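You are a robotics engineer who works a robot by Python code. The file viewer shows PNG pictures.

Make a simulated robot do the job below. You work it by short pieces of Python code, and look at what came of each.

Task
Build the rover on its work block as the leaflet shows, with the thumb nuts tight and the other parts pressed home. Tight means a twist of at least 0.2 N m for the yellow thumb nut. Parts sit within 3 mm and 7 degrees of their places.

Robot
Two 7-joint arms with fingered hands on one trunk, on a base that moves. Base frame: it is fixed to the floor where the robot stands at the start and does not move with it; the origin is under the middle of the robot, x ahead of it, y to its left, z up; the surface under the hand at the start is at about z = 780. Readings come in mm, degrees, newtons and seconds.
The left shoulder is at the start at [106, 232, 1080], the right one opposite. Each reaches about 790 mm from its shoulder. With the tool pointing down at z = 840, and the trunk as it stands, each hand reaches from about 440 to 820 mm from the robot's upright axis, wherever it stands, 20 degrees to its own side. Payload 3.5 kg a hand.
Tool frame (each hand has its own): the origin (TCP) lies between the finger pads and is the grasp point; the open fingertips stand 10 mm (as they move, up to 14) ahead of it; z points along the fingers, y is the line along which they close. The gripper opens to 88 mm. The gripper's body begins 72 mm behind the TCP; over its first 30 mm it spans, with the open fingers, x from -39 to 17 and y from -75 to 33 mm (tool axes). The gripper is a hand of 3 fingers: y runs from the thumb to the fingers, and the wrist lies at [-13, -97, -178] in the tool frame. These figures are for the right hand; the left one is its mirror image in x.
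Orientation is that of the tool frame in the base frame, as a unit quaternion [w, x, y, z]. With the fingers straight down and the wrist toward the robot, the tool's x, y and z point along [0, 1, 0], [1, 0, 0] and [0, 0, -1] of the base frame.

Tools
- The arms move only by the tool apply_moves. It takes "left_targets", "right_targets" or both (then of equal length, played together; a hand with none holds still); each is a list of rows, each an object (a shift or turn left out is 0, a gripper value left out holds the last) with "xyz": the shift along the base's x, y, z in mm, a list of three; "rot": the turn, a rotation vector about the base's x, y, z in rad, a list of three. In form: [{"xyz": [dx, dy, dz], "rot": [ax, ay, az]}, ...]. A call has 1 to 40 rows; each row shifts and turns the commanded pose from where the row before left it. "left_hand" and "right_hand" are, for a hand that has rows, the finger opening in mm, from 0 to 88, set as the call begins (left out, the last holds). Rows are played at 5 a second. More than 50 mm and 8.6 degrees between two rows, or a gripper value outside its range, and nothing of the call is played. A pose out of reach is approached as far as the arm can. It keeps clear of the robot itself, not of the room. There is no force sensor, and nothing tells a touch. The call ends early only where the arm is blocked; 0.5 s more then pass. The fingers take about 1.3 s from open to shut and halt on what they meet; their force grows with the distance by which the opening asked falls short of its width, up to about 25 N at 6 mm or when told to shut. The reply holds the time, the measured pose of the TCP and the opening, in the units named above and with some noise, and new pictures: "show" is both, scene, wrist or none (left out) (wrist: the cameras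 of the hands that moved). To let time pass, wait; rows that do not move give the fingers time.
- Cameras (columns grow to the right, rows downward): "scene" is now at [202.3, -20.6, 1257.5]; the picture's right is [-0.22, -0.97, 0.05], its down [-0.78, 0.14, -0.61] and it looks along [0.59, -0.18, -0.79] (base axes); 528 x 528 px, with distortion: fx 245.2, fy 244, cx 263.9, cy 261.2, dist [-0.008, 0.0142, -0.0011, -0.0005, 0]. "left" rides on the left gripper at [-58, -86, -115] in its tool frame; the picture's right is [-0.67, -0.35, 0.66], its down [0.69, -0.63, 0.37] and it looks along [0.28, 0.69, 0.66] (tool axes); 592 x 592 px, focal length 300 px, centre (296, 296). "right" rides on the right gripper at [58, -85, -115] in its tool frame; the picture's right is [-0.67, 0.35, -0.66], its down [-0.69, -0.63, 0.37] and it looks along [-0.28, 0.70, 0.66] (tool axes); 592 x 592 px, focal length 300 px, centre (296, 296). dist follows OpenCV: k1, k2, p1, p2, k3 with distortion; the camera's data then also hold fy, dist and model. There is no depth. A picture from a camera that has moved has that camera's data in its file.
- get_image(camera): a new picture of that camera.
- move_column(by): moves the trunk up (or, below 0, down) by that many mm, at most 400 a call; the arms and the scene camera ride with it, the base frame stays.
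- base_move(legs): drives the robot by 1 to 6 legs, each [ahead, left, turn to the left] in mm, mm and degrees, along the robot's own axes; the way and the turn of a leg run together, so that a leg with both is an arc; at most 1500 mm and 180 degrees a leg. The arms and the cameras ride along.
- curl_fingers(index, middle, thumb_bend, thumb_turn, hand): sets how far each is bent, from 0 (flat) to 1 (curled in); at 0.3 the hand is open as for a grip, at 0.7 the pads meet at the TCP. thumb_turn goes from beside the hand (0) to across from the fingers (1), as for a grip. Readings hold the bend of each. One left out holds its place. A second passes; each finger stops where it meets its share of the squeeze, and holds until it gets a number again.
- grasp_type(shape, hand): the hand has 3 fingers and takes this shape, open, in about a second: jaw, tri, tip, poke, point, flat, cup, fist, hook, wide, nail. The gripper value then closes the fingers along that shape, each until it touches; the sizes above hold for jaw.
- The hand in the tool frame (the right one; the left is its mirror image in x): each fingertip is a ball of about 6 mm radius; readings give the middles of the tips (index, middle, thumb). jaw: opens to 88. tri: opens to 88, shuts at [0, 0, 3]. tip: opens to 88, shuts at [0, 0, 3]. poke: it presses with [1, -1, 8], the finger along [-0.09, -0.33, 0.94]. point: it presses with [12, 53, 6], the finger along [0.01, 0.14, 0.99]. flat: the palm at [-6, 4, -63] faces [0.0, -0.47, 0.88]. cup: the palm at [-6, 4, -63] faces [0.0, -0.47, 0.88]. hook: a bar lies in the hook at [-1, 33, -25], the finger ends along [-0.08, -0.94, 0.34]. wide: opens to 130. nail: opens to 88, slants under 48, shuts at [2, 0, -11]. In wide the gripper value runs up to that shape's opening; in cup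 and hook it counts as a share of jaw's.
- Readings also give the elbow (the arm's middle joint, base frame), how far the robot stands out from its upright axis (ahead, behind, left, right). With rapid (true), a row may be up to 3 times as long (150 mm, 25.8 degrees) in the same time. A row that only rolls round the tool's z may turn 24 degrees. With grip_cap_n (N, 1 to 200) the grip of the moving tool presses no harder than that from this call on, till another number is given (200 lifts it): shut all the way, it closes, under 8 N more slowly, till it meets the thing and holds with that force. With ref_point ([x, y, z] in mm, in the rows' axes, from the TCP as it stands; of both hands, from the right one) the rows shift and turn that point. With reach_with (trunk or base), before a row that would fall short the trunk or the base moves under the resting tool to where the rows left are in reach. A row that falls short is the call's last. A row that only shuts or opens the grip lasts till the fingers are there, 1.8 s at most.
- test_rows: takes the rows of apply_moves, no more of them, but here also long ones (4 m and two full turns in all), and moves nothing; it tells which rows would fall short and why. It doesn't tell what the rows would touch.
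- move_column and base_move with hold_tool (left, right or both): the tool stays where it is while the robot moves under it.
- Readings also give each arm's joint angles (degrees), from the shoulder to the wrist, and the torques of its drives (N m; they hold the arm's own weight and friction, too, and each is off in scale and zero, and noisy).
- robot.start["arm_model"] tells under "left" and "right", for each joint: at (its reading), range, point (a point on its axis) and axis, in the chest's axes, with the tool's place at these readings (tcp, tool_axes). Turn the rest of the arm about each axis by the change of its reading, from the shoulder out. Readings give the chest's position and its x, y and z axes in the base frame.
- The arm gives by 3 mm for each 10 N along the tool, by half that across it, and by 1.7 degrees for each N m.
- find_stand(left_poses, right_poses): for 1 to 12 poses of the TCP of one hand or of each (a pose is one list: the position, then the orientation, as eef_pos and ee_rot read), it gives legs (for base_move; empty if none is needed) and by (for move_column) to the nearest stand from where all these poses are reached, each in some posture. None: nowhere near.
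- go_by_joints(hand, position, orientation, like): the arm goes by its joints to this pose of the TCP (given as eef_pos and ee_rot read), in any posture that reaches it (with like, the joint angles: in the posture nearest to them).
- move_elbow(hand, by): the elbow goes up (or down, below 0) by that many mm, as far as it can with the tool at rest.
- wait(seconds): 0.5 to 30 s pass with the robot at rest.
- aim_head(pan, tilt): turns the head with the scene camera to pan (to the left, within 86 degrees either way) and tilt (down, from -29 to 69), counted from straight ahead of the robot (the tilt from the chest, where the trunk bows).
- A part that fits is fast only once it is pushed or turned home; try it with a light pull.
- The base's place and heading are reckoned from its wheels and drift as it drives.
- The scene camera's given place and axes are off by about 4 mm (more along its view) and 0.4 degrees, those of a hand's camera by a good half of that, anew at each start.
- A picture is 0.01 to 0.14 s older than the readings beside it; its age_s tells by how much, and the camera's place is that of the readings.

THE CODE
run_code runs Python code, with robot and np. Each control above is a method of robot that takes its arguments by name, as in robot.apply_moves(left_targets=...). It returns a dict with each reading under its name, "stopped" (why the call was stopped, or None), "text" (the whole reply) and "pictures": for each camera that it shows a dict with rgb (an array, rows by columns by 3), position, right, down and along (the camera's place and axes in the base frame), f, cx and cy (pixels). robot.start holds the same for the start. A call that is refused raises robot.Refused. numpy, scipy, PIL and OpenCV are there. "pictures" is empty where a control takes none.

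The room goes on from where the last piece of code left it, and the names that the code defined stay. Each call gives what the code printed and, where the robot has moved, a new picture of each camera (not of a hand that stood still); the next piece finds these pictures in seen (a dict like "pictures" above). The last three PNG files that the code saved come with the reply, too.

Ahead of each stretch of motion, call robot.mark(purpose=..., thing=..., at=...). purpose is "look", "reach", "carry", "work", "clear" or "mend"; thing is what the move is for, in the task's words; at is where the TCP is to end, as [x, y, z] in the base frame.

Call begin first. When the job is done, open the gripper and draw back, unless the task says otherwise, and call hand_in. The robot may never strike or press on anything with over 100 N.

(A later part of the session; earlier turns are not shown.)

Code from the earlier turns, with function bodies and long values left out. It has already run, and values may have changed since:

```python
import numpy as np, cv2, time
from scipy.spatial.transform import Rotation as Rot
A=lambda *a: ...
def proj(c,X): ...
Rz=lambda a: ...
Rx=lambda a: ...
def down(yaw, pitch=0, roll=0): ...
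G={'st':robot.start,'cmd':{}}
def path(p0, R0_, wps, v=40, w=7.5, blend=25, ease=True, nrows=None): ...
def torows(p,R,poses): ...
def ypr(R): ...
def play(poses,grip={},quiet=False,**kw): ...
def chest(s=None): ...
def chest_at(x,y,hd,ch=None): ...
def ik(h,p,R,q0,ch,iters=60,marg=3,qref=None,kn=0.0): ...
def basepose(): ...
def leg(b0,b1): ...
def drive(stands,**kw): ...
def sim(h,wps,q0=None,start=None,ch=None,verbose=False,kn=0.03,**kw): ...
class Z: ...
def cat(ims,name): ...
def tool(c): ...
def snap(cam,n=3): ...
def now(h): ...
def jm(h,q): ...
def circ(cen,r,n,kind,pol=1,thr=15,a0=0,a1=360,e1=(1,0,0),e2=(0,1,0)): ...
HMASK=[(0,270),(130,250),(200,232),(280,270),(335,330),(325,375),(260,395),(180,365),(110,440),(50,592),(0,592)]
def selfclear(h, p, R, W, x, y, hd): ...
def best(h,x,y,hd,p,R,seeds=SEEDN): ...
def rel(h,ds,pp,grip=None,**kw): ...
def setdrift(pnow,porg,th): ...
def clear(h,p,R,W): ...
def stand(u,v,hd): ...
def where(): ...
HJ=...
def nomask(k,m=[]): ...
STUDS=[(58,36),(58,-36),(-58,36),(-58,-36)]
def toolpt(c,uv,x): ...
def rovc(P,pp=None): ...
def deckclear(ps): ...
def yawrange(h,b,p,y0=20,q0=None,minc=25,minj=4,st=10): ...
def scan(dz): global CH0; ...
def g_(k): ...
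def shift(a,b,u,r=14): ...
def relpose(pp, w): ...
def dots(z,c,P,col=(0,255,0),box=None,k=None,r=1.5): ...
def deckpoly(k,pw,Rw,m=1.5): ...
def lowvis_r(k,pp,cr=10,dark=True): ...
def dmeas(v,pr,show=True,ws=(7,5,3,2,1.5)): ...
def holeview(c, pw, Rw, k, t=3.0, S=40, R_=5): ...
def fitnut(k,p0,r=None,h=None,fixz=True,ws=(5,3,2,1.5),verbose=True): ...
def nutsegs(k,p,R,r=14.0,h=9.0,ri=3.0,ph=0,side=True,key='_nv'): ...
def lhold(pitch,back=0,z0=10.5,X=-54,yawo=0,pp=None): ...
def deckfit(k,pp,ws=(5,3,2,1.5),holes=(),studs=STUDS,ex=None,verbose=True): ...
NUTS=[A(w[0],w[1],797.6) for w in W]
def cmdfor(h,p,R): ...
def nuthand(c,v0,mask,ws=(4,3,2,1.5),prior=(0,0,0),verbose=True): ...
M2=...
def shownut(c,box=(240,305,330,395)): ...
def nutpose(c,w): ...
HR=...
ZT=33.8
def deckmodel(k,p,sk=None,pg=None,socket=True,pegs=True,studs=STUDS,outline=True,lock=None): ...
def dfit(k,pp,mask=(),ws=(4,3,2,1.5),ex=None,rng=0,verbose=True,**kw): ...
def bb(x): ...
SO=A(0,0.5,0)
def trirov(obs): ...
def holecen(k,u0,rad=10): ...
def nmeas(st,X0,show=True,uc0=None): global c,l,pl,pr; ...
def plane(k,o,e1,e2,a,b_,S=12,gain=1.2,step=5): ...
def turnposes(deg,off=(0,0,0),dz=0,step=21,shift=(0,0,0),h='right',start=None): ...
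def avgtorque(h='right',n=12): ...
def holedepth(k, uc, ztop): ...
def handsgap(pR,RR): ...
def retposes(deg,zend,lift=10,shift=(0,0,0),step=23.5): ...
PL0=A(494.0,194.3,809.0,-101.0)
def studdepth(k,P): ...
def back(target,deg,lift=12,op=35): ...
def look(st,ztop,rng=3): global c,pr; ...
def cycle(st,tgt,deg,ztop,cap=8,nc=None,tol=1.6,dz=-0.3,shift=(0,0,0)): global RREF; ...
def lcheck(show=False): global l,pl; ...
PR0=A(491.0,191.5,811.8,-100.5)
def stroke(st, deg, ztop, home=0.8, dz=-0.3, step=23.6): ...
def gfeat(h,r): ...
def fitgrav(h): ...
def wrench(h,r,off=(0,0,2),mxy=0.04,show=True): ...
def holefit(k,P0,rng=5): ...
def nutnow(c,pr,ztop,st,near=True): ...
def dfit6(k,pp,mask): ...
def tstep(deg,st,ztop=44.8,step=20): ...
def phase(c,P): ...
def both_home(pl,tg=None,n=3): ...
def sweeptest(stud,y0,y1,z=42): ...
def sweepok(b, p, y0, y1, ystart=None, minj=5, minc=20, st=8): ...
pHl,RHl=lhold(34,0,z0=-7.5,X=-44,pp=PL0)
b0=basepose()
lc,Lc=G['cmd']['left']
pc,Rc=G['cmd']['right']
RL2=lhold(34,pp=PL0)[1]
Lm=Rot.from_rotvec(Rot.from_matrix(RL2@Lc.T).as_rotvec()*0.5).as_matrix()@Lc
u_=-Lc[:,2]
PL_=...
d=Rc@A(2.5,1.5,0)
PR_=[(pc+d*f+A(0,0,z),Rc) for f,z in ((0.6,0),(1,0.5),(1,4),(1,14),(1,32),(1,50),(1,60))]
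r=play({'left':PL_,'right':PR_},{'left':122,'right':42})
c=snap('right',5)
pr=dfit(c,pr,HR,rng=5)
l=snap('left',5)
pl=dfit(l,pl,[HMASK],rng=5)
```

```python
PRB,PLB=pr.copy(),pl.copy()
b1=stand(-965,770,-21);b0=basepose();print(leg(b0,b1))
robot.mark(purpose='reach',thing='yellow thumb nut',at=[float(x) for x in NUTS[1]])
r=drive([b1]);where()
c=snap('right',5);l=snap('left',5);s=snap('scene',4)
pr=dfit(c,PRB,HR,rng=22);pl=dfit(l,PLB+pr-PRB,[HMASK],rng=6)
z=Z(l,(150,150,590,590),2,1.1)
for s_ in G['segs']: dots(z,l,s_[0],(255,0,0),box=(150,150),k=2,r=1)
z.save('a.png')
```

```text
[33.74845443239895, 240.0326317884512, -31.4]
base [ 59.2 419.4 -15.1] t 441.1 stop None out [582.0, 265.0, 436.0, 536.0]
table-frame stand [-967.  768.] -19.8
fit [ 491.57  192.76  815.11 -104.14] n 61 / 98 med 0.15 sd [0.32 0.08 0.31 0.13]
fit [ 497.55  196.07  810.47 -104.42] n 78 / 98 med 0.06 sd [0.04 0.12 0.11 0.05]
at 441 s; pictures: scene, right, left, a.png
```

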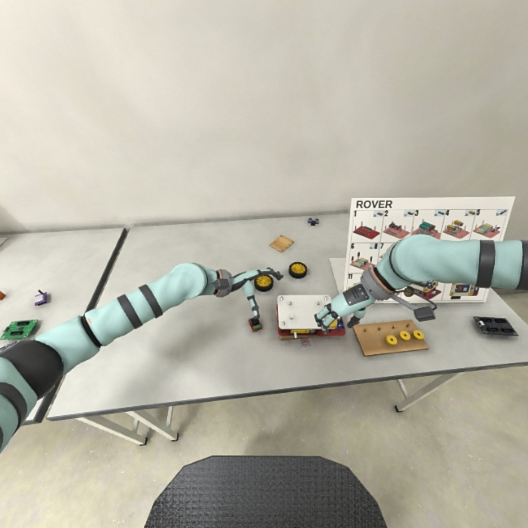

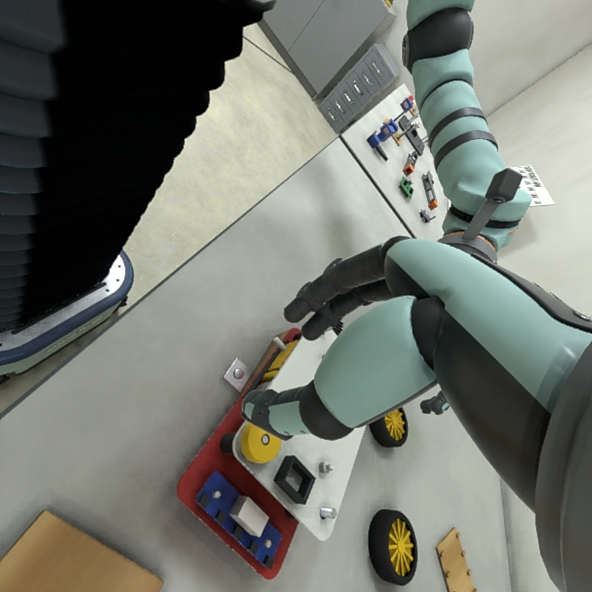

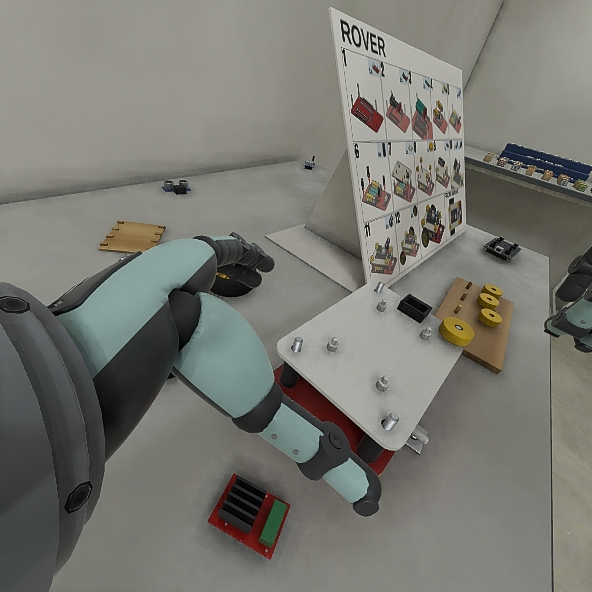

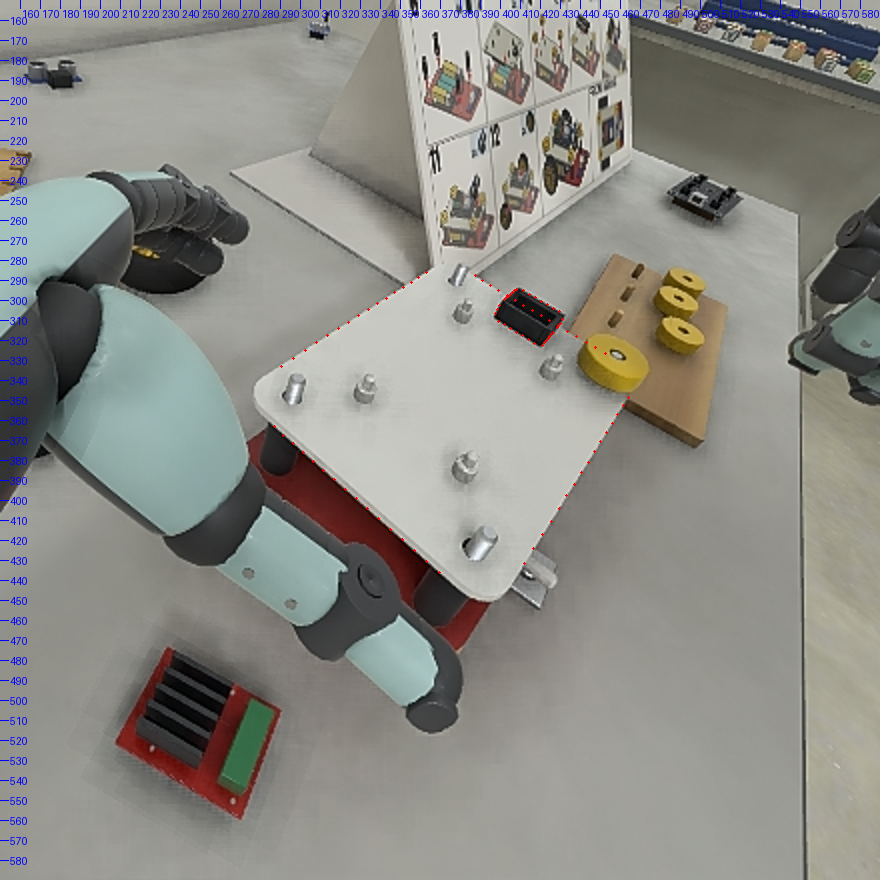

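```python
CDRV=l
def reframe(old,new):
    da=new[3]-old[3]
    def f(P):
        P=A(P).copy();P[:2]=(new[:3]+Rz(da)@(P[:3]-old[:3]))[:2]
        if len(P)>3: P[3]+=da
        return P
    return f
f=reframe(PLB,pl);PL0=f(PL0);PR0=f(PR0);NUTS=[f(n) for n in NUTS];PPc=PR0.copy();setdrift(PR0,(480,128,811),PR0[3]+105.4);where();print(PL0,PR0,NUTS)
b0=basepose();cp,cR=chest();CH0=(Rz(-b0[2])@(cp-A(b0[0],b0[1],0)),Rz(-b0[2])@cR);print(CH0[0])
def lhold(pitch,back=0,z0=-7.5,X=-44,roll=0,Y=0,pp=None):
    pp=PL0 if pp is None else pp
    a=np.radians(pitch);z=A(np.cos(a),0,-np.sin(a));y=A(0,1,0);R=Rz(pp[3])@Rx(-roll)@np.stack([np.cross(y,z),y,z],1)
    return rovc((X,Y,z0),pp)-R[:,2]*back,R
pH,RH=lhold(34,roll=3.0,Y=2)
for T in ([(-5,54,-1),(9,54,0),(0,-54,-1)],[(-5,66,-8),(9,66,-7),(0,-66,-9)]):
    print(((pH+np.array(T)@RH.T-PL0[:3])@Rz(PL0[3])).round(1).tolist(),((pH+np.array(T)@RH.T-pl[:3])@Rz(pl[3])).round(1).tolist())
print('body low',((pH+np.array([(39,33,-72),(39,-75,-72),(24,40,-50)])@RH.T-PL0[:3])@Rz(PL0[3])).round(1).tolist())
pP,RP=lhold(34,back=50,roll=3.0,Y=2)
wl=[(pP+A(0,0,12),RP),(pH-RH[:,2]*20,RH),(pH,RH)]
sim('left',wl,blend=15,verbose=True)
wr=[(NUTS[1]+A(15,40,70),down(5)),(NUTS[1]+A(0,0,26),down(-5))]
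sim('right',wr,blend=30)
wr=[(NUTS[1]+A(15,40,70),down(160)),(NUTS[1]+A(0,0,26),down(170))]
sim('right',wr,blend=30)
```

```text
drift 5.9 [31.5 22.2  0. ]
table-frame stand [-965.  769.] -21.0
[ 498.86  201.31  809.   -100.05] [495.9  198.46 811.8  -99.55] [array([381.73,  42.42, 797.6 ]), array([381.82,  -0.45, 797.6 ]), array([384.21, -41.03, 797.6 ]), array([377.24, -76.54, 797.6 ])]
[   2.1    -3.58 1183.4 ]
[[-42.0, 56.2, -5.6], [-49.0, 55.5, -17.8], [-44.8, -51.9, -4.1]] [[-51.6, 52.8, -7.1], [-58.5, 51.6, -19.2], [-46.1, -55.2, -5.6]]
[[-47.8, 68.4, -2.3], [-54.8, 67.7, -14.5], [-51.5, -63.6, 1.0]] [[-58.3, 64.5, -3.8], [-65.2, 63.3, -16.0], [-51.9, -67.4, -0.5]]
body low [[-125.5, 35.4, -1.3], [-125.5, -72.5, 4.3], [-98.9, 42.4, -1.5]]
[530. 275. 880.] [-38.  -0. -56.] True [ 47.  35. -52.  85. 103. -36.  31.] [223. 423. 104.] [ 405.  701. 1004.]
[528. 277. 873.] [-33.  -1. -56.] True [ 46.  37. -54.  89.  90. -30.  43.] [227. 430.  97.] [ 401.  711. 1004.]
[525. 279. 864.] [-27.  -1. -56.] True [ 43.  37. -55.  93.  69. -27.  64.] [232. 439.  89.] [391. 718. 995.]
[522. 281. 855.] [-20.  -2. -56.] True [ 36.  34. -49.  97.  53. -32.  78.] [236. 449.  80.] [363. 717. 966.]
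[519. 284. 846.] [-14.  -3. -56.] True [ 29.  28. -43.  99.  42. -39.  85.] [240. 456.  72.] [330. 709. 938.]
[515. 275. 830.] [-10.  -3. -56.] True [ 25.  23. -40.  98.  35. -40.  87.] [231. 460.  56.] [307. 691. 920.]
[511. 257. 811.] [-10.  -3. -56.] True [ 25.  19. -41.  92.  31. -37.  86.] [209. 461.  36.] [301. 672. 913.]
[509. 244. 802.] [-10.  -3. -56.] True [ 25.  16. -41.  89.  30. -36.  85.] [196. 461.  27.] [297. 659. 910.]
sim left rows 8 ok True clear leaf/wall/table [196. 423.  27.] jointmargin 39 q [ 25.  16. -41.  89.  30. -36.  85.] elbow [297. 659. 910.]
sim right rows 14 ok True clear leaf/wall/table [105. 534.  89.] jointmargin 20 q [ 39.  83. -67. 119.  40. -45.  78.] elbow [  69. -127. 1147.]
sim right rows 14 ok True clear leaf/wall/table [ 90. 434.  89.] jointmargin 11 q [  63.   55.  -75.   76.  143. -127. -107.] elbow [ 221.  -66. 1110.]
at 441 s; pictures: none, as the robot has not moved
```

```python
pH,RH=lhold(34,roll=2.3,Y=3,z0=-7);pP,RP=lhold(34,back=58,roll=2.3,Y=3,z0=-7)
lc,Lc=G['cmd']['left'];Lm=Rot.from_rotvec(Rot.from_matrix(RP@Lc.T).as_rotvec()*0.75).as_matrix()@Lc
wl=[(pP+A(0,0,32),Lm),(pP+A(0,0,4),RP),(pH,RH)]
PL_=path(lc,Lc,wl,v=18,w=6,blend=12)
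T=A(G['st']['left_fingertips'])
for p_,R_ in PL_: print(((p_+T@R_.T-pl[:3])@Rz(pl[3])).round().astype(int).tolist())
YN=160
wr=[(NUTS[1]+A(10,35,75),down(YN-12)),(NUTS[1]+A(0,0,24),down(YN))]
PR_=path(*G['cmd']['right'],wr,v=32,blend=30);print(len(PL_),len(PR_))
print(robot.test_rows(left_targets=torows(lc,Lc,PL_))['text']);print(robot.test_rows(right_targets=torows(*G['cmd']['right'],PR_))['text'])
```

```text
[[-62, 75, 80], [-69, 77, 68], [-119, -46, 77]]
[[-70, 74, 77], [-77, 75, 64], [-117, -52, 74]]
[[-80, 71, 72], [-86, 72, 60], [-115, -58, 70]]
[[-89, 68, 67], [-96, 68, 55], [-112, -64, 66]]
[[-98, 66, 60], [-105, 65, 48], [-108, -68, 60]]
[[-104, 65, 45], [-111, 63, 33], [-103, -69, 46]]
[[-102, 65, 31], [-109, 63, 19], [-95, -69, 32]]
[[-90, 65, 20], [-96, 63, 8], [-82, -69, 22]]
[[-76, 66, 10], [-83, 64, -2], [-68, -68, 12]]
[[-66, 66, 2], [-72, 64, -10], [-58, -68, 4]]
[[-60, 67, -2], [-67, 65, -14], [-52, -67, -1]]
11 13
every row is in reach
left fingertips at the last pose, as now bent (base frame): [[575.0, 238.0, 809.0], [577.0, 246.0, 796.0], [444.0, 264.0, 810.0]]
every row is in reach
right fingertips at the last pose, as now bent (base frame): [[356.0, 6.0, 818.0], [361.0, 20.0, 818.0], [410.0, -8.0, 819.0]]
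at 441 s; pictures: scene
```

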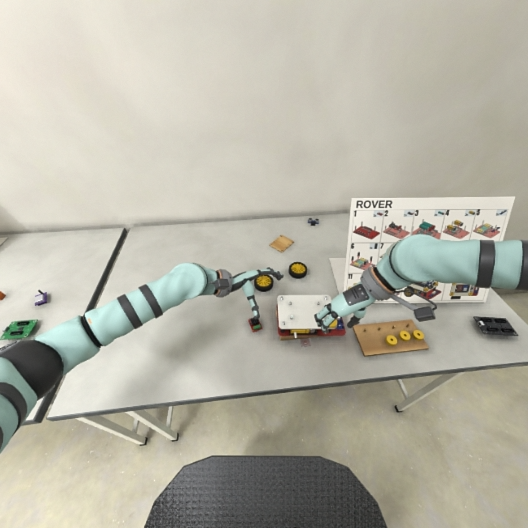

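```python
robot.mark(purpose='reach',thing='yellow thumb nut',at=[float(x) for x in NUTS[1]])
r=play({'left':PL_,'right':PR_})
lcheck()
c=snap('right',5);k=nomask(c,HJ)
for i in (1,2,3):
    w=fitnut(k,holefit(k,NUTS[i]+A(0,0,2),rng=7),r=1,h=1,fixz=False);
    if i==1: WN=w
    NUTS[i]=w[:3].copy()
print(tool(c)[1].T@(WN[:3]-tool(c)[0]))
```

```text
t=444.1 left p=[509.6 245.5 801.8] ypr=[-10.   -2.3 -56. ] err=[ 0.1  1.4 -0.2] rerr=[-0. -0.  0.] w=122.6 q=[25, 16, -41, 91, 28, -36, 85] stop=None
t=444.1 right p=[381.9   2.2 820.5] ypr=[160.  -0.  -0.] err=[ 0.   2.6 -1.1] rerr=[ 0. -0.  0.] w=42.4 q=[70, 58, -86, 75, 148, -113, -110] stop=None
  pl [ 497.1  197.2  808.9 -104.6] off [ 4.3 -1.  -0.1] left tips [[-60.5, 67.0, -0.8], [-67.2, 64.9, -12.9], [-51.9, -66.9, 0.5]] err [ 0.1  1.4 -0.2]
nut [383.17  -1.61 801.76   8.03  12.72   8.27   3.12] score 0.41
nut [385.29 -40.99 801.1   17.91  12.72   8.27   3.13] score 0.34
nut [379.05 -75.56 801.33  -7.29  12.72   8.27   3.13] score 0.37
[ 3.14 -2.53 18.72]
at 444 s; pictures: scene, right, left
```

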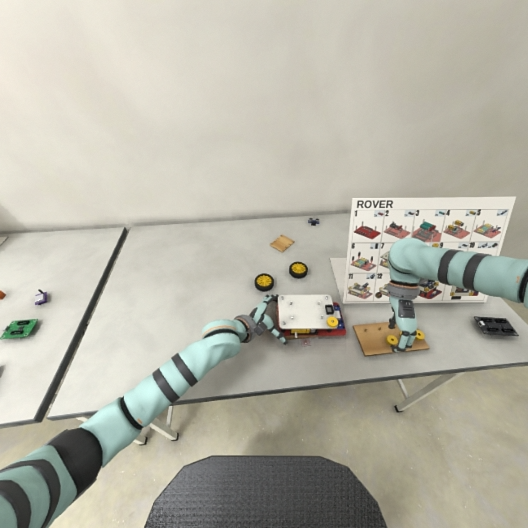

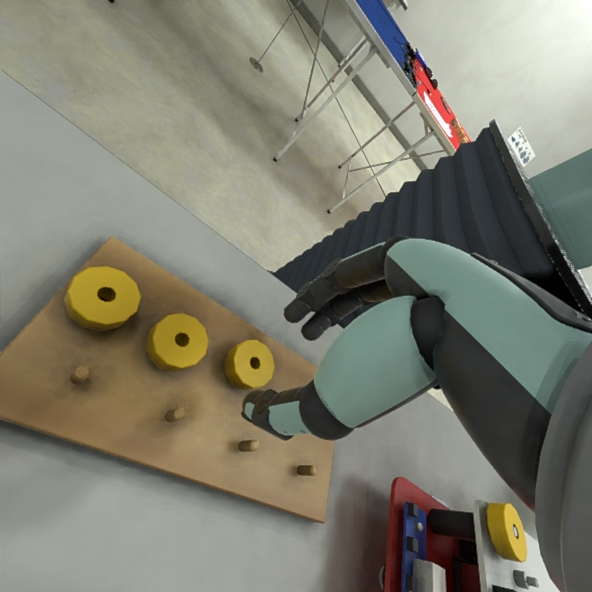

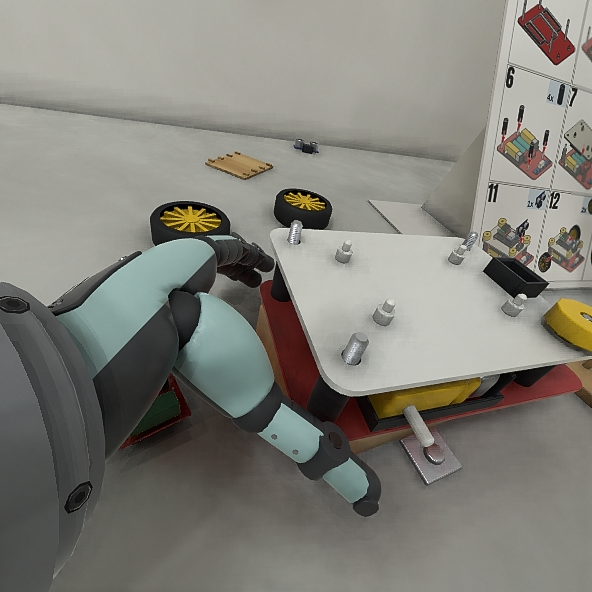

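```python
NG=A(0.2,-0.2,-3.9)
pc,Rc=G['cmd']['right'];lc,Lc=G['cmd']['left'];p,R=tool(c);d=WN[:3]-(p+R@NG);dl=Rz(PL0[3])@A(7,-2.5,0)
r=play({'right':[(pc+d*A(f1,f1,f2),Rc) for f1,f2 in ((0.6,0.2),(1,0.55),(1,0.88),(1,1))],'left':[(lc+dl*f,Lc) for f in (0.3,0.7,1,1)]})
wrench('right',r)
c=snap('right',4);k=nomask(c,HJ);w=fitnut(k,holefit(k,WN[:3]),r=1,h=1,fixz=False);o=tool(c)[1].T@(w[:3]-tool(c)[0]);print(o)
lcheck()
```

```text
t=445.4 right p=[383.6  -2.6 799. ] ypr=[159.8  -0.    0. ] err=[0.6 1.4 0.1] rerr=[-0.  -0.  -0.2] w=42.4 q=[68, 55, -88, 71, 146, -111, -114] stop=None
t=445.4 left p=[505.5 239.9 801.8] ypr=[-10.1  -2.3 -56.1] err=[-0.4  2.2 -0.2] rerr=[-0.1 -0.  -0. ] w=122.6 q=[25, 15, -41, 90, 27, -36, 85] stop=None
445.4 F tool [-0.1 -0.8  0.4] twist -0.001 +- 0.035 res [-2.1 -0.4  1.1 -0.4 -0.1 -0.4  0.1]
nut [383.86  -3.   802.25   9.09  12.72   8.27   3.12] score 0.57
[ 0.3  -0.34 -3.22]
  pl [ 496.5  196.9  809.1 -104.6] off [ 4.8 -1.5  0.1] left tips [[-54.3, 64.9, -0.9], [-61.0, 62.8, -13.0], [-46.1, -69.0, 0.3]] err [-0.4  2.2 -0.2]
at 445 s; pictures: scene, right, left
```

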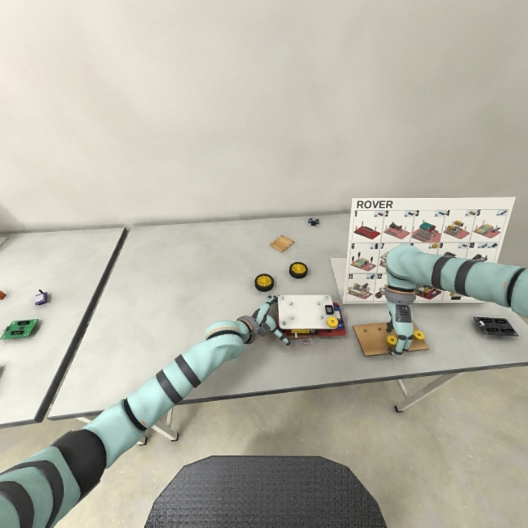

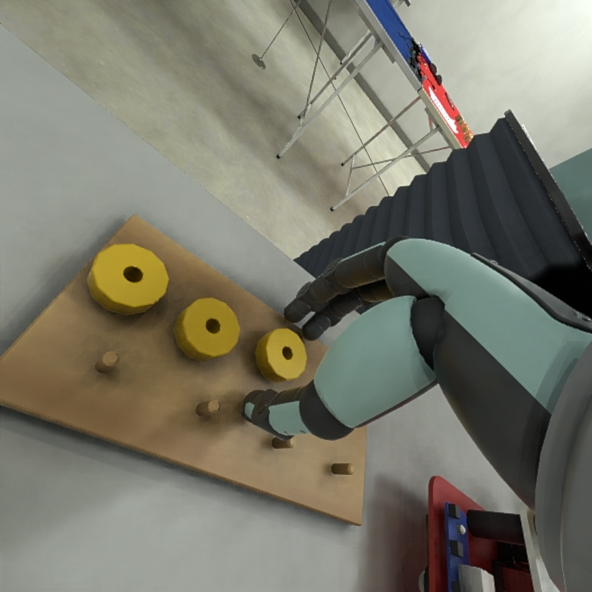

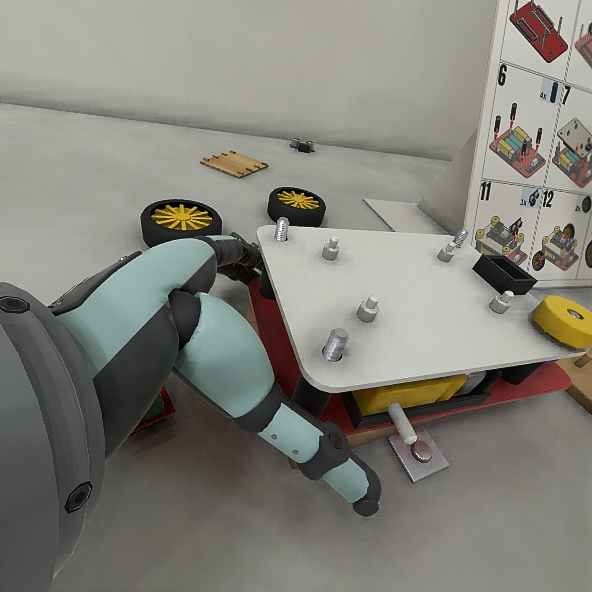

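```python
r=play({'right':[G['cmd']['right']],'left':[G['cmd']['left']]},{'right':12,'left':90},grip_cap_n=11)
print(r['right_fingertips'],r['left_fingertips']);lcheck(True)
c=snap('right',4);VN=nuthand(c,A(0.3,-0.3,-3.3,0,0,0),M2,prior=(0.2,0.05))
shownut(c).save('a.png')
```

```text
t=446.7 right p=[382.8  -3.1 799.7] ypr=[159.9  -0.1   0. ] err=[-0.2  0.9  0.7] rerr=[-0.1 -0.1 -0.1] w=21.0 q=[68, 55, -88, 71, 146, -111, -114] stop=None
t=446.7 left p=[505.3 241.5 802.5] ypr=[-10.1  -2.2 -56. ] err=[-0.5  3.9  0.5] rerr=[-0.  -0.1 -0.1] w=101.2 q=[25, 15, -41, 90, 27, -36, 85] stop=None
[[5.3, 16.4, 3.4], [-9.9, 14.0, 1.8], [0.2, -16.9, 2.3]] [[-6.7, 55.3, -1.2], [10.3, 52.5, 0.9], [-0.5, -55.4, -1.8]]
  pl [ 495.1  197.6  809.  -104.1] off [ 4.3 -3.1  0. ] left tips [[-46.2, 54.8, -2.5], [-53.7, 50.8, -17.6], [-42.5, -56.0, -3.0]] err [-0.5  3.9  0.5]
nut in hand [ 0.37 -0.55 -4.14  1.05  1.11  1.27] score 0.57 n 43
at 447 s; pictures: scene, right, left, b.png, a.png
```

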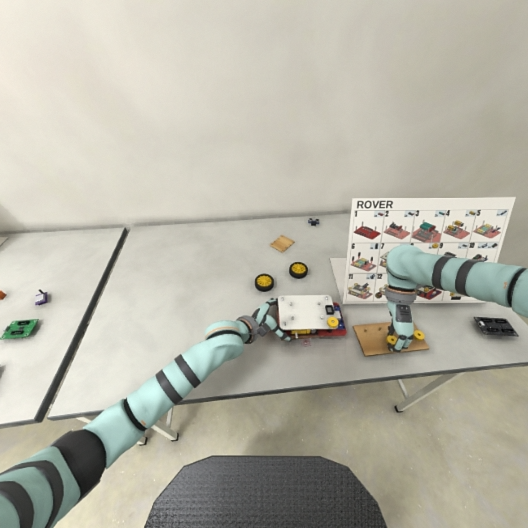

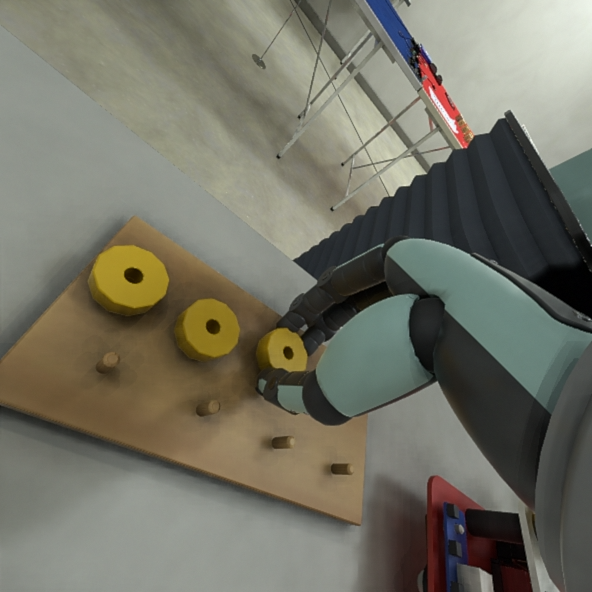

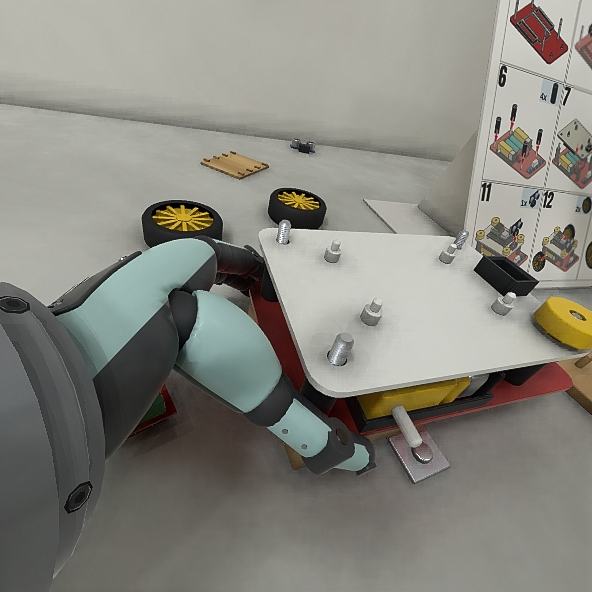

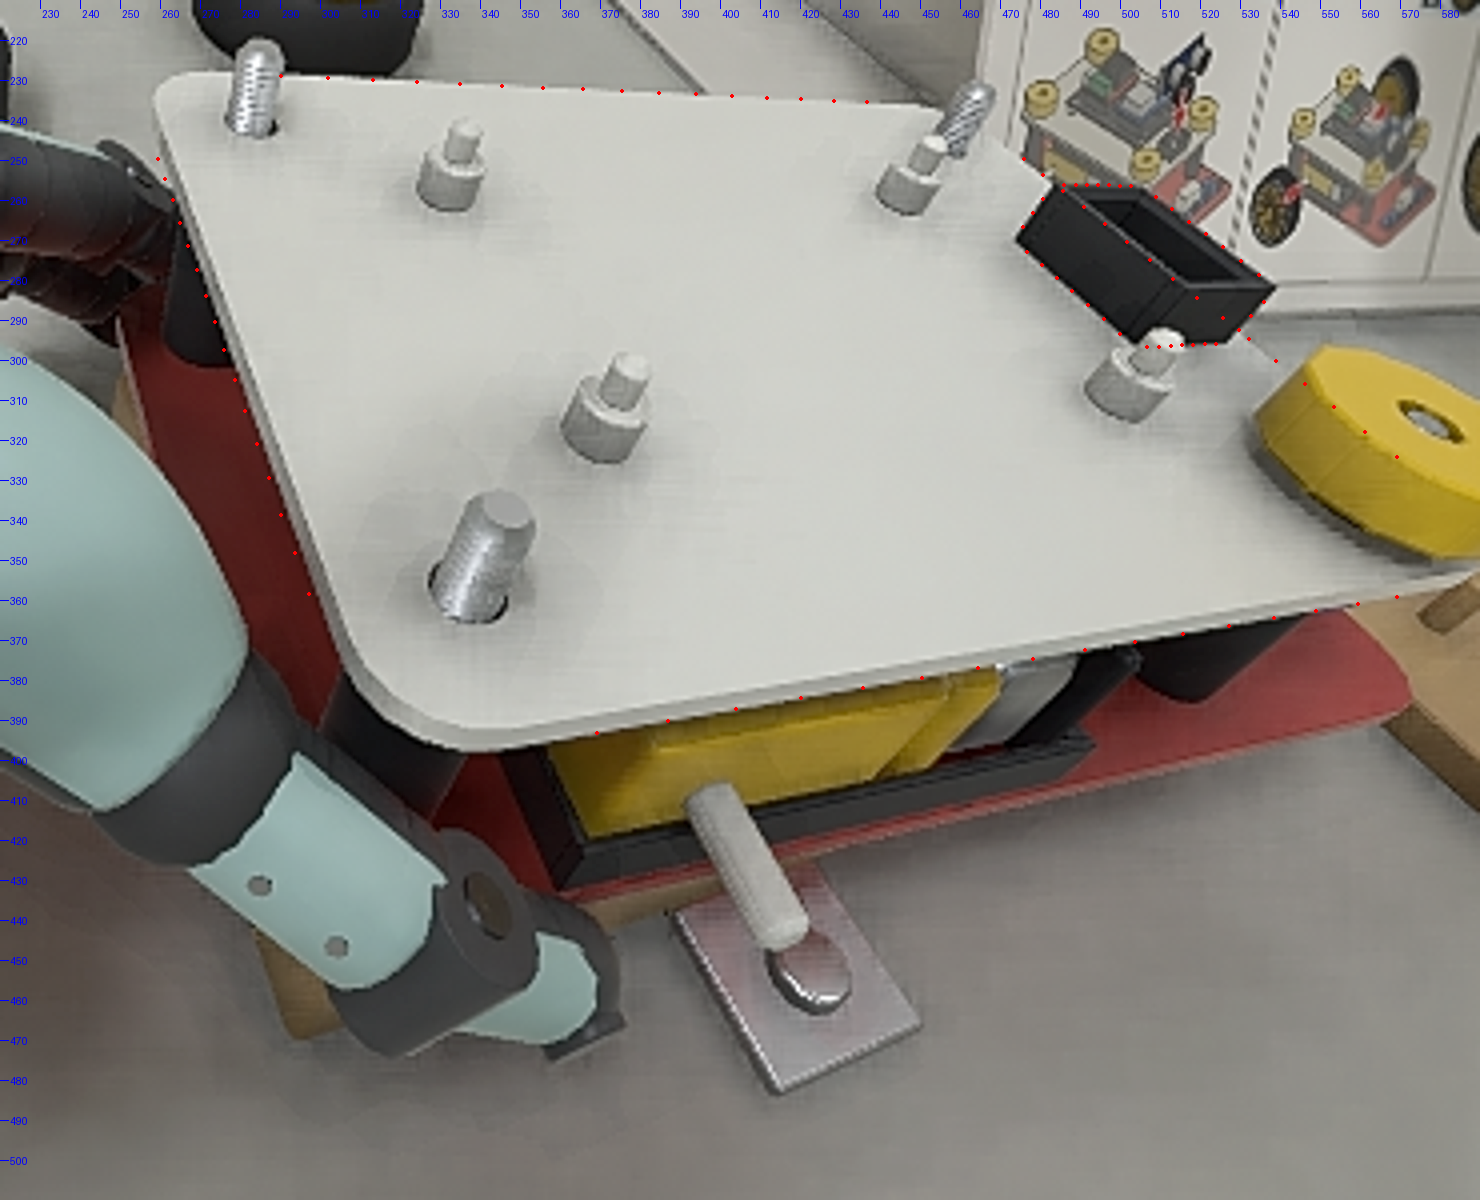

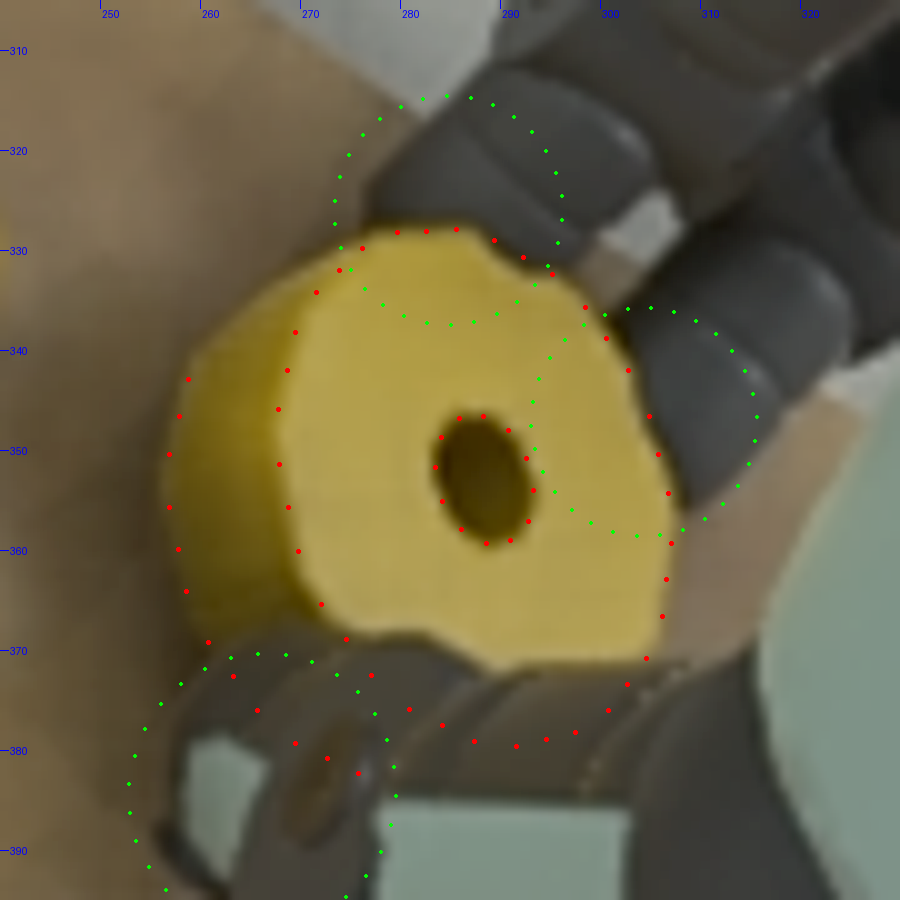

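```python
for y0,y1 in ((140,-60),(155,-75),(170,-85),(180,-90)): sweeptest((-58,36),y0,y1)
for y0,y1 in ((72,-95),(72,-110)): sweeptest((58,36),y0,y1)
for y0,y1 in ((250,-15),(235,-15)): sweeptest((-58,-36),y0,y1)
for st in STUDS[2:]:
    print(st,[(y,handsgap(rovc((*st,41),PR0),down(y))) for y in range(-90,271,30)])
```

```text
(-58, 36) 140 -60 rows 23 turn-around at row 14 right hand would fall short: row 2 (row 2: the arm is stretched; short by 9.0 mm and 0.0 degrees; another posture of the arm reaches the last pose; with reach_with the robot looks for a place from which the rows are in reach)
(-58, 36) 155 -75 rows 25 turn-around at row 15 right hand would fall short: row 2, 3, 4, 5, 6, 25 (row 2: joint 5 at its end (1 is at the shoulder); short by 12.0 mm and 0.0 degrees; the last pose is in reach with the trunk moved by -100.0 mm; with reach_with the robot looks for a place from which the rows are in reach)
(-58, 36) 170 -85 rows 29 turn-around at row 17 right hand would fall short: row 2, 3, 4, 5, 6, 7, 28, 29 (row 2: the arm is stretched; short by 17.0 mm and 0.0 degrees; the last pose is in reach with the trunk moved by -150.0 mm; with reach_with the robot looks for a place from which the rows are in reach)
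(-58, 36) 180 -90 rows 29 turn-around at row 17 right hand would fall short: row 2, 3, 4, 5, 6, 7, 28, 29 (row 2: the arm is stretched; short by 18.0 mm and 0.0 degrees; the last pose is in reach with the trunk moved by -150.0 mm; with reach_with the robot looks for a place from which the rows are in reach)
(58, 36) 72 -95 rows 21 turn-around at row 13 every row is in reach
(58, 36) 72 -110 rows 21 turn-around at row 13 every row is in reach
(-58, -36) 250 -15 rows 29 turn-around at row 17 every row is in reach
(-58, -36) 235 -15 rows 27 turn-around at row 16 every row is in reach
(-58, 36) [(-90, 6), (-60, 6), (-30, 6), (0, 6), (30, 6), (60, 6), (90, 5), (120, 6), (150, 6), (180, 6), (210, 6), (240, 6), (270, 6)]
(-58, -36) [(-90, -16), (-60, -17), (-30, -4), (0, 8), (30, 7), (60, 0), (90, 0), (120, 7), (150, 8), (180, 8), (210, 8), (240, -1), (270, -16)]
at 447 s; pictures: scene
```

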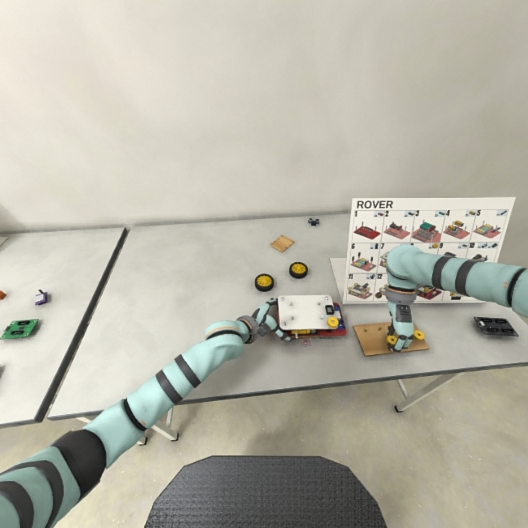

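```python
ST=(-58,36);Y0=135;NH=10.0
def carrynut(st,Y0,pp,mid=None):
    ptop=rovc(A(*st,44+5+NH)+SO,pp);Rt=down(Y0);pt=ptop-Rt@VN[:3]
    pc,Rc=G['cmd']['right'];pc2,Rc2=cmdfor('right',pt,Rt);y_=ypr(Rc)[0];y_+=360*round((Y0-y_)/360) if abs(Y0-y_)>200 else 0
    wr=[(pc+A(0,0,25),Rc),(pc*0.72*A(1,1,0)+pc2*0.28*A(1,1,0)+A(0,0,880),Rz((Y0-y_)*0.45)@Rc),(pc*0.15*A(1,1,0)+pc2*0.85*A(1,1,0)+A(0,0,879),Rc2),(pc2,Rc2)]
    sim('right',wr,blend=25);ps=path(pc,Rc,wr,v=32,blend=22)
    print(robot.test_rows(right_targets=torows(pc,Rc,ps))['text'].split('right fingertips')[0]);return ps,pt
PR_,pt=carrynut(ST,Y0,PR0)
lc,Lc=G['cmd']['left'];pn=now('left')[0];da=PL0[3]-pl[3]+0.5;d=(PL0[:3]+Rz(da)@(pn-pl[:3])-pn)*A(1,1,0);print(d,da)
PL_=[(lc+d*f,Rz(da*f)@Lc) for f in (0.15,0.4,0.7,0.9,1)]
robot.mark(purpose='carry',thing='yellow thumb nut',at=[float(x) for x in pt])
r=play({'right':PR_,'left':PL_})
pl=PL0.copy();lcheck();pr=PR0+(pl-PL0)
def nmeas(st,X0,show=True):
    global pl,pr,c,l
    c=snap('right',5);l=snap('left',5)
    pr=dfit(c,pr,HR,rng=4,verbose=False,ex=lambda p:np.r_[(p[2]-811.8)*0.4]);nr=G['E'][0][2].sum();pl=dfit(l,pl,[HMASK],verbose=False,ws=(3,2,1.5))
    p,R=tool(c);Ph=holefit(c,p+R@A(0.3,-0.4,-4.1),rng=3);uc=proj(c,Ph);Xp=Rz(-pr[3])@(Ph-pr[:3]);X=Xp;res='right only'
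    try:
        ul=holecen(l,proj(l,rovc(Xp,pl)),rad=14);X2,res=trirov([(c,pr,uc),(l,pl,ul)])
        if res[0]<0.8 and abs(X2[2]-Xp[2])<3: X=X2
        else: res=('rejected',X2.round(1),res)
    except Exception as e: pass
    print('pr',pr.round(1),nr,'pl',pl.round(1),'offset',(X-A(*st,0)-SO).round(2),res,'right only',(Xp-A(*st,0)-SO).round(2))
    if show:
        u=proj(l,rovc((*st,50),pl)).round().astype(int);r_=50 if st!=(-58,-36) else 75;k_=900//(2*r_);u=np.clip(u,r_,591-r_);bx=(u[0]-r_,u[1]-r_,u[0]+r_,u[1]+r_);z=Z(l,bx,k_,1.2)
        for r_,dz in ((12.7,0),(12.7,8.3),(3.1,0)): dots(z,l,circ(rovc(X-A(0,0,dz),pl),r_,16,'gray')[0],(255,0,0),box=bx,k=k_)
        dots(z,l,circ(rovc(A(*st,44)+SO,pl),2.8,12,'gray')[0],box=bx,k=k_);dots(z,l,circ(rovc(A(*st,ZT)+SO,pl),2.8,12,'gray')[0],box=bx,k=k_)
        bx=(235,300,335,400);z2=Z(c,bx,9,1.2);dots(z2,c,circ(rovc(A(*st,ZT)+SO,pr),2.8,12,'gray')[0],box=bx,k=9)
        cat([z.im,z2.im],'a.png')
    return X
X=nmeas(ST,59)
```

```text
sim right rows 11 ok True clear leaf/wall/table [ 82. 334.  80.] jointmargin 8 q [  79.   11.  -63.   27.  146. -122.  -79.] elbow [ 343.  143. 1107.]
every row is in reach

[ 0.27  4.34 -0.  ] 4.519099210467829
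t=449.9 right p=[542.8 252.9 865.1] ypr=[135.3  -0.2  -0.1] err=[ 1.3  3.6 -0.8] rerr=[-0.2 -0.2  0.2] w=20.3 q=[79, 11, -63, 29, 145, -121, -78] stop=None
t=449.9 left p=[505.7 244.8 802.3] ypr=[ -5.9  -2.  -56.1] err=[-0.4  2.8  0.3] rerr=[-0.2 -0.3 -0.3] w=94.3 q=[21, 12, -38, 92, 21, -39, 87] stop=None
  pl [ 497.8  197.1  808.3 -101.3] off [ 4.4 -0.3 -0.7] left tips [[-50.1, 53.6, -2.7], [-56.1, 47.7, -16.8], [-43.3, -55.1, -2.1]] err [-0.4  2.8  0.3]
pr [ 497.1  196.6  811.1 -100.6] 40 pl [ 497.8  197.1  808.3 -101.3] offset [-5.26 -2.19 58.13] ('rejected', array([-66.9,  33.8,  55.6]), [1.17, 1.17]) right only [-5.26 -2.19 58.13]
at 450 s; pictures: scene, right, left, a.png
```

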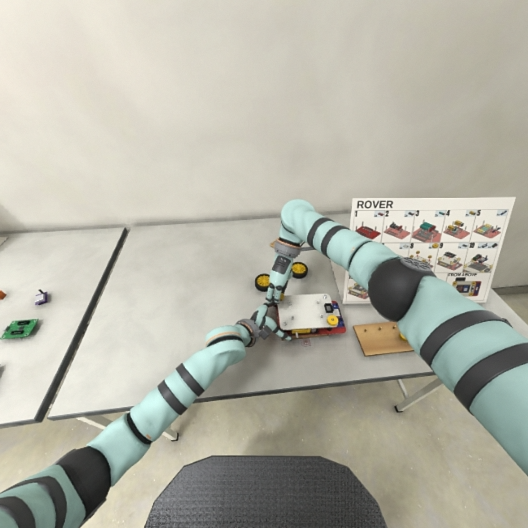

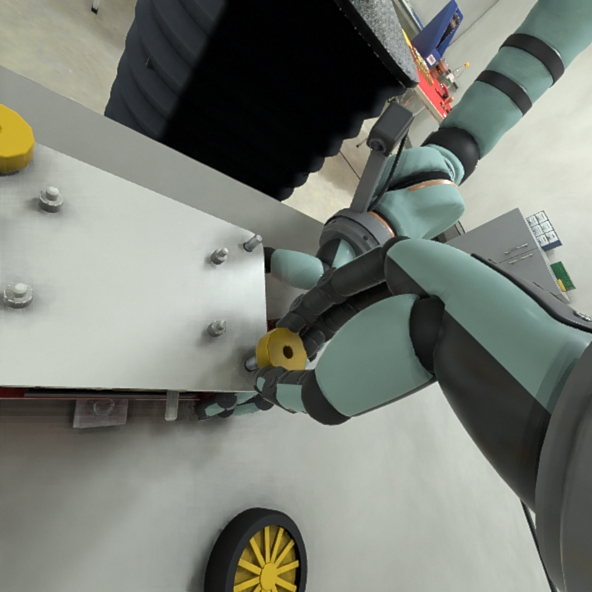

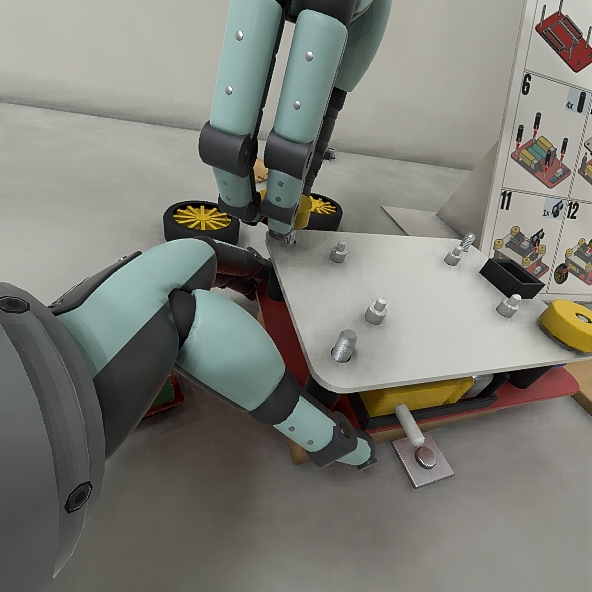

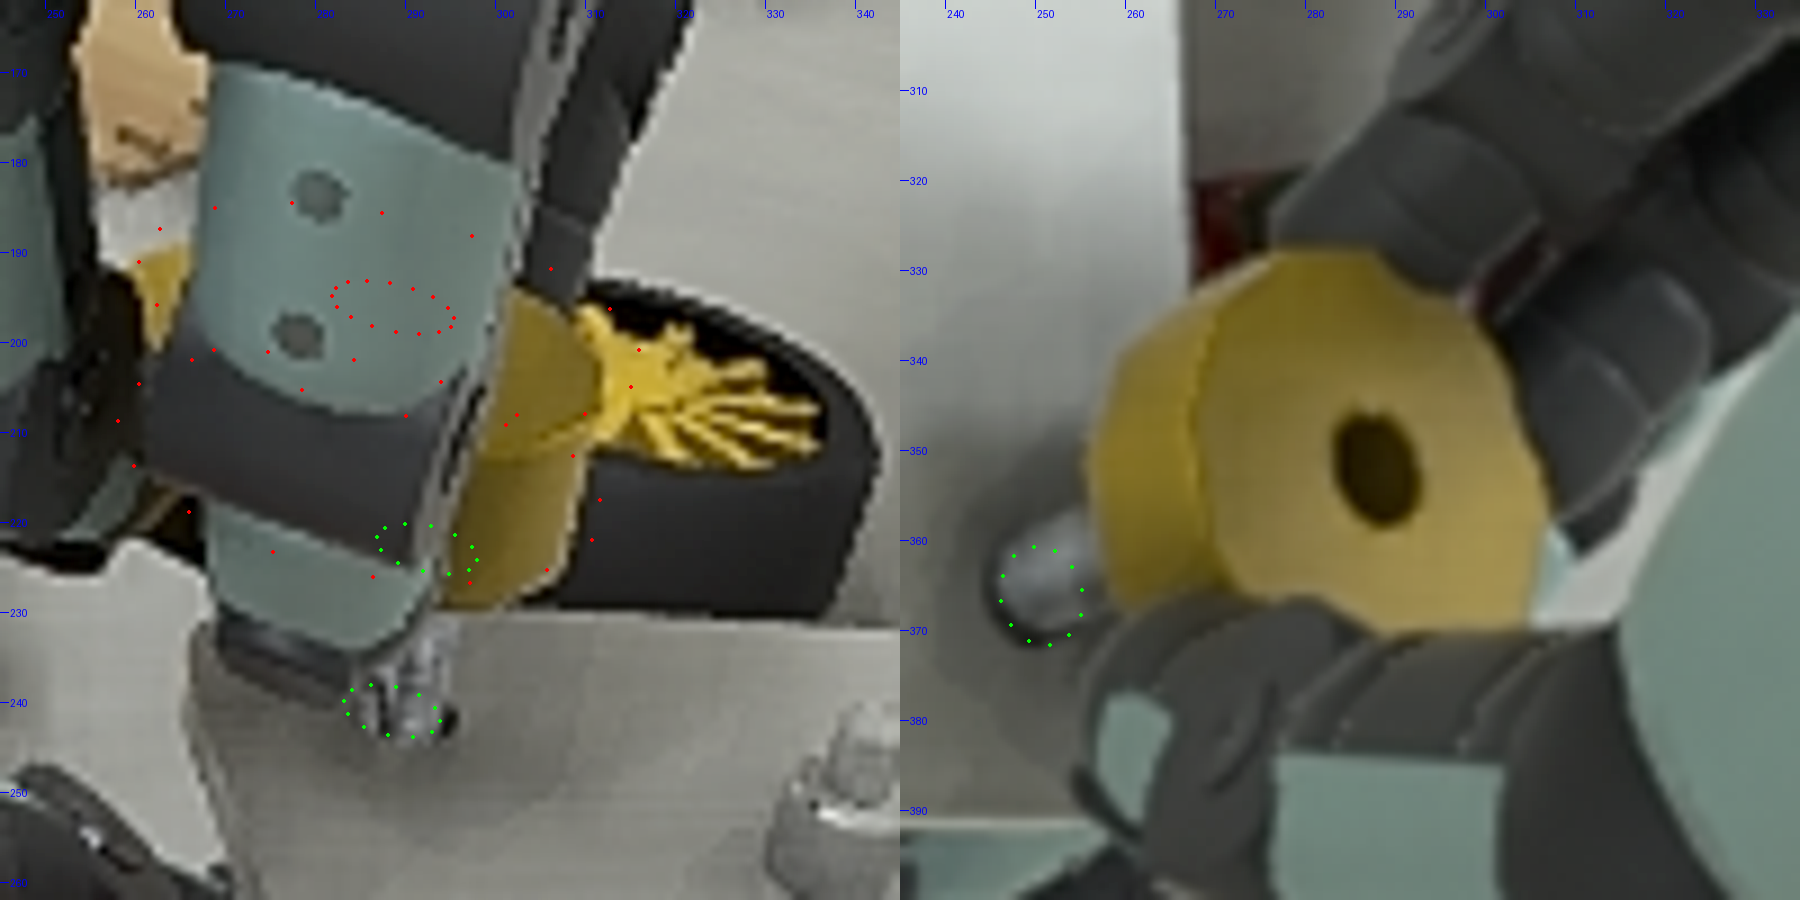

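```python
robot.mark(purpose='carry',thing='thumb nut',at=list(now('right')[0]+Rz(pr[3])@A(5.5,2.2,-15)))
r=rel('right',[(2.8,1.1,-1),(5.4,2.2,-2.5)],pr)
X=nmeas(ST,55.6)
```

```text
t=450.8 right p=[544.8 247.  863.7] ypr=[135.2  -0.1  -0.1] err=[2.  3.4 0.2] rerr=[-0.1 -0.2  0.1] w=20.7 q=[79, 11, -62, 27, 145, -122, -79] stop=None
pr [ 497.5  195.6  810.9 -100.5] 45 pl [ 497.7  197.2  808.4 -101.2] offset [-1.48  0.85 56.83] right only right only [-1.48  0.85 56.83]
at 451 s; pictures: scene, right, a.png
```

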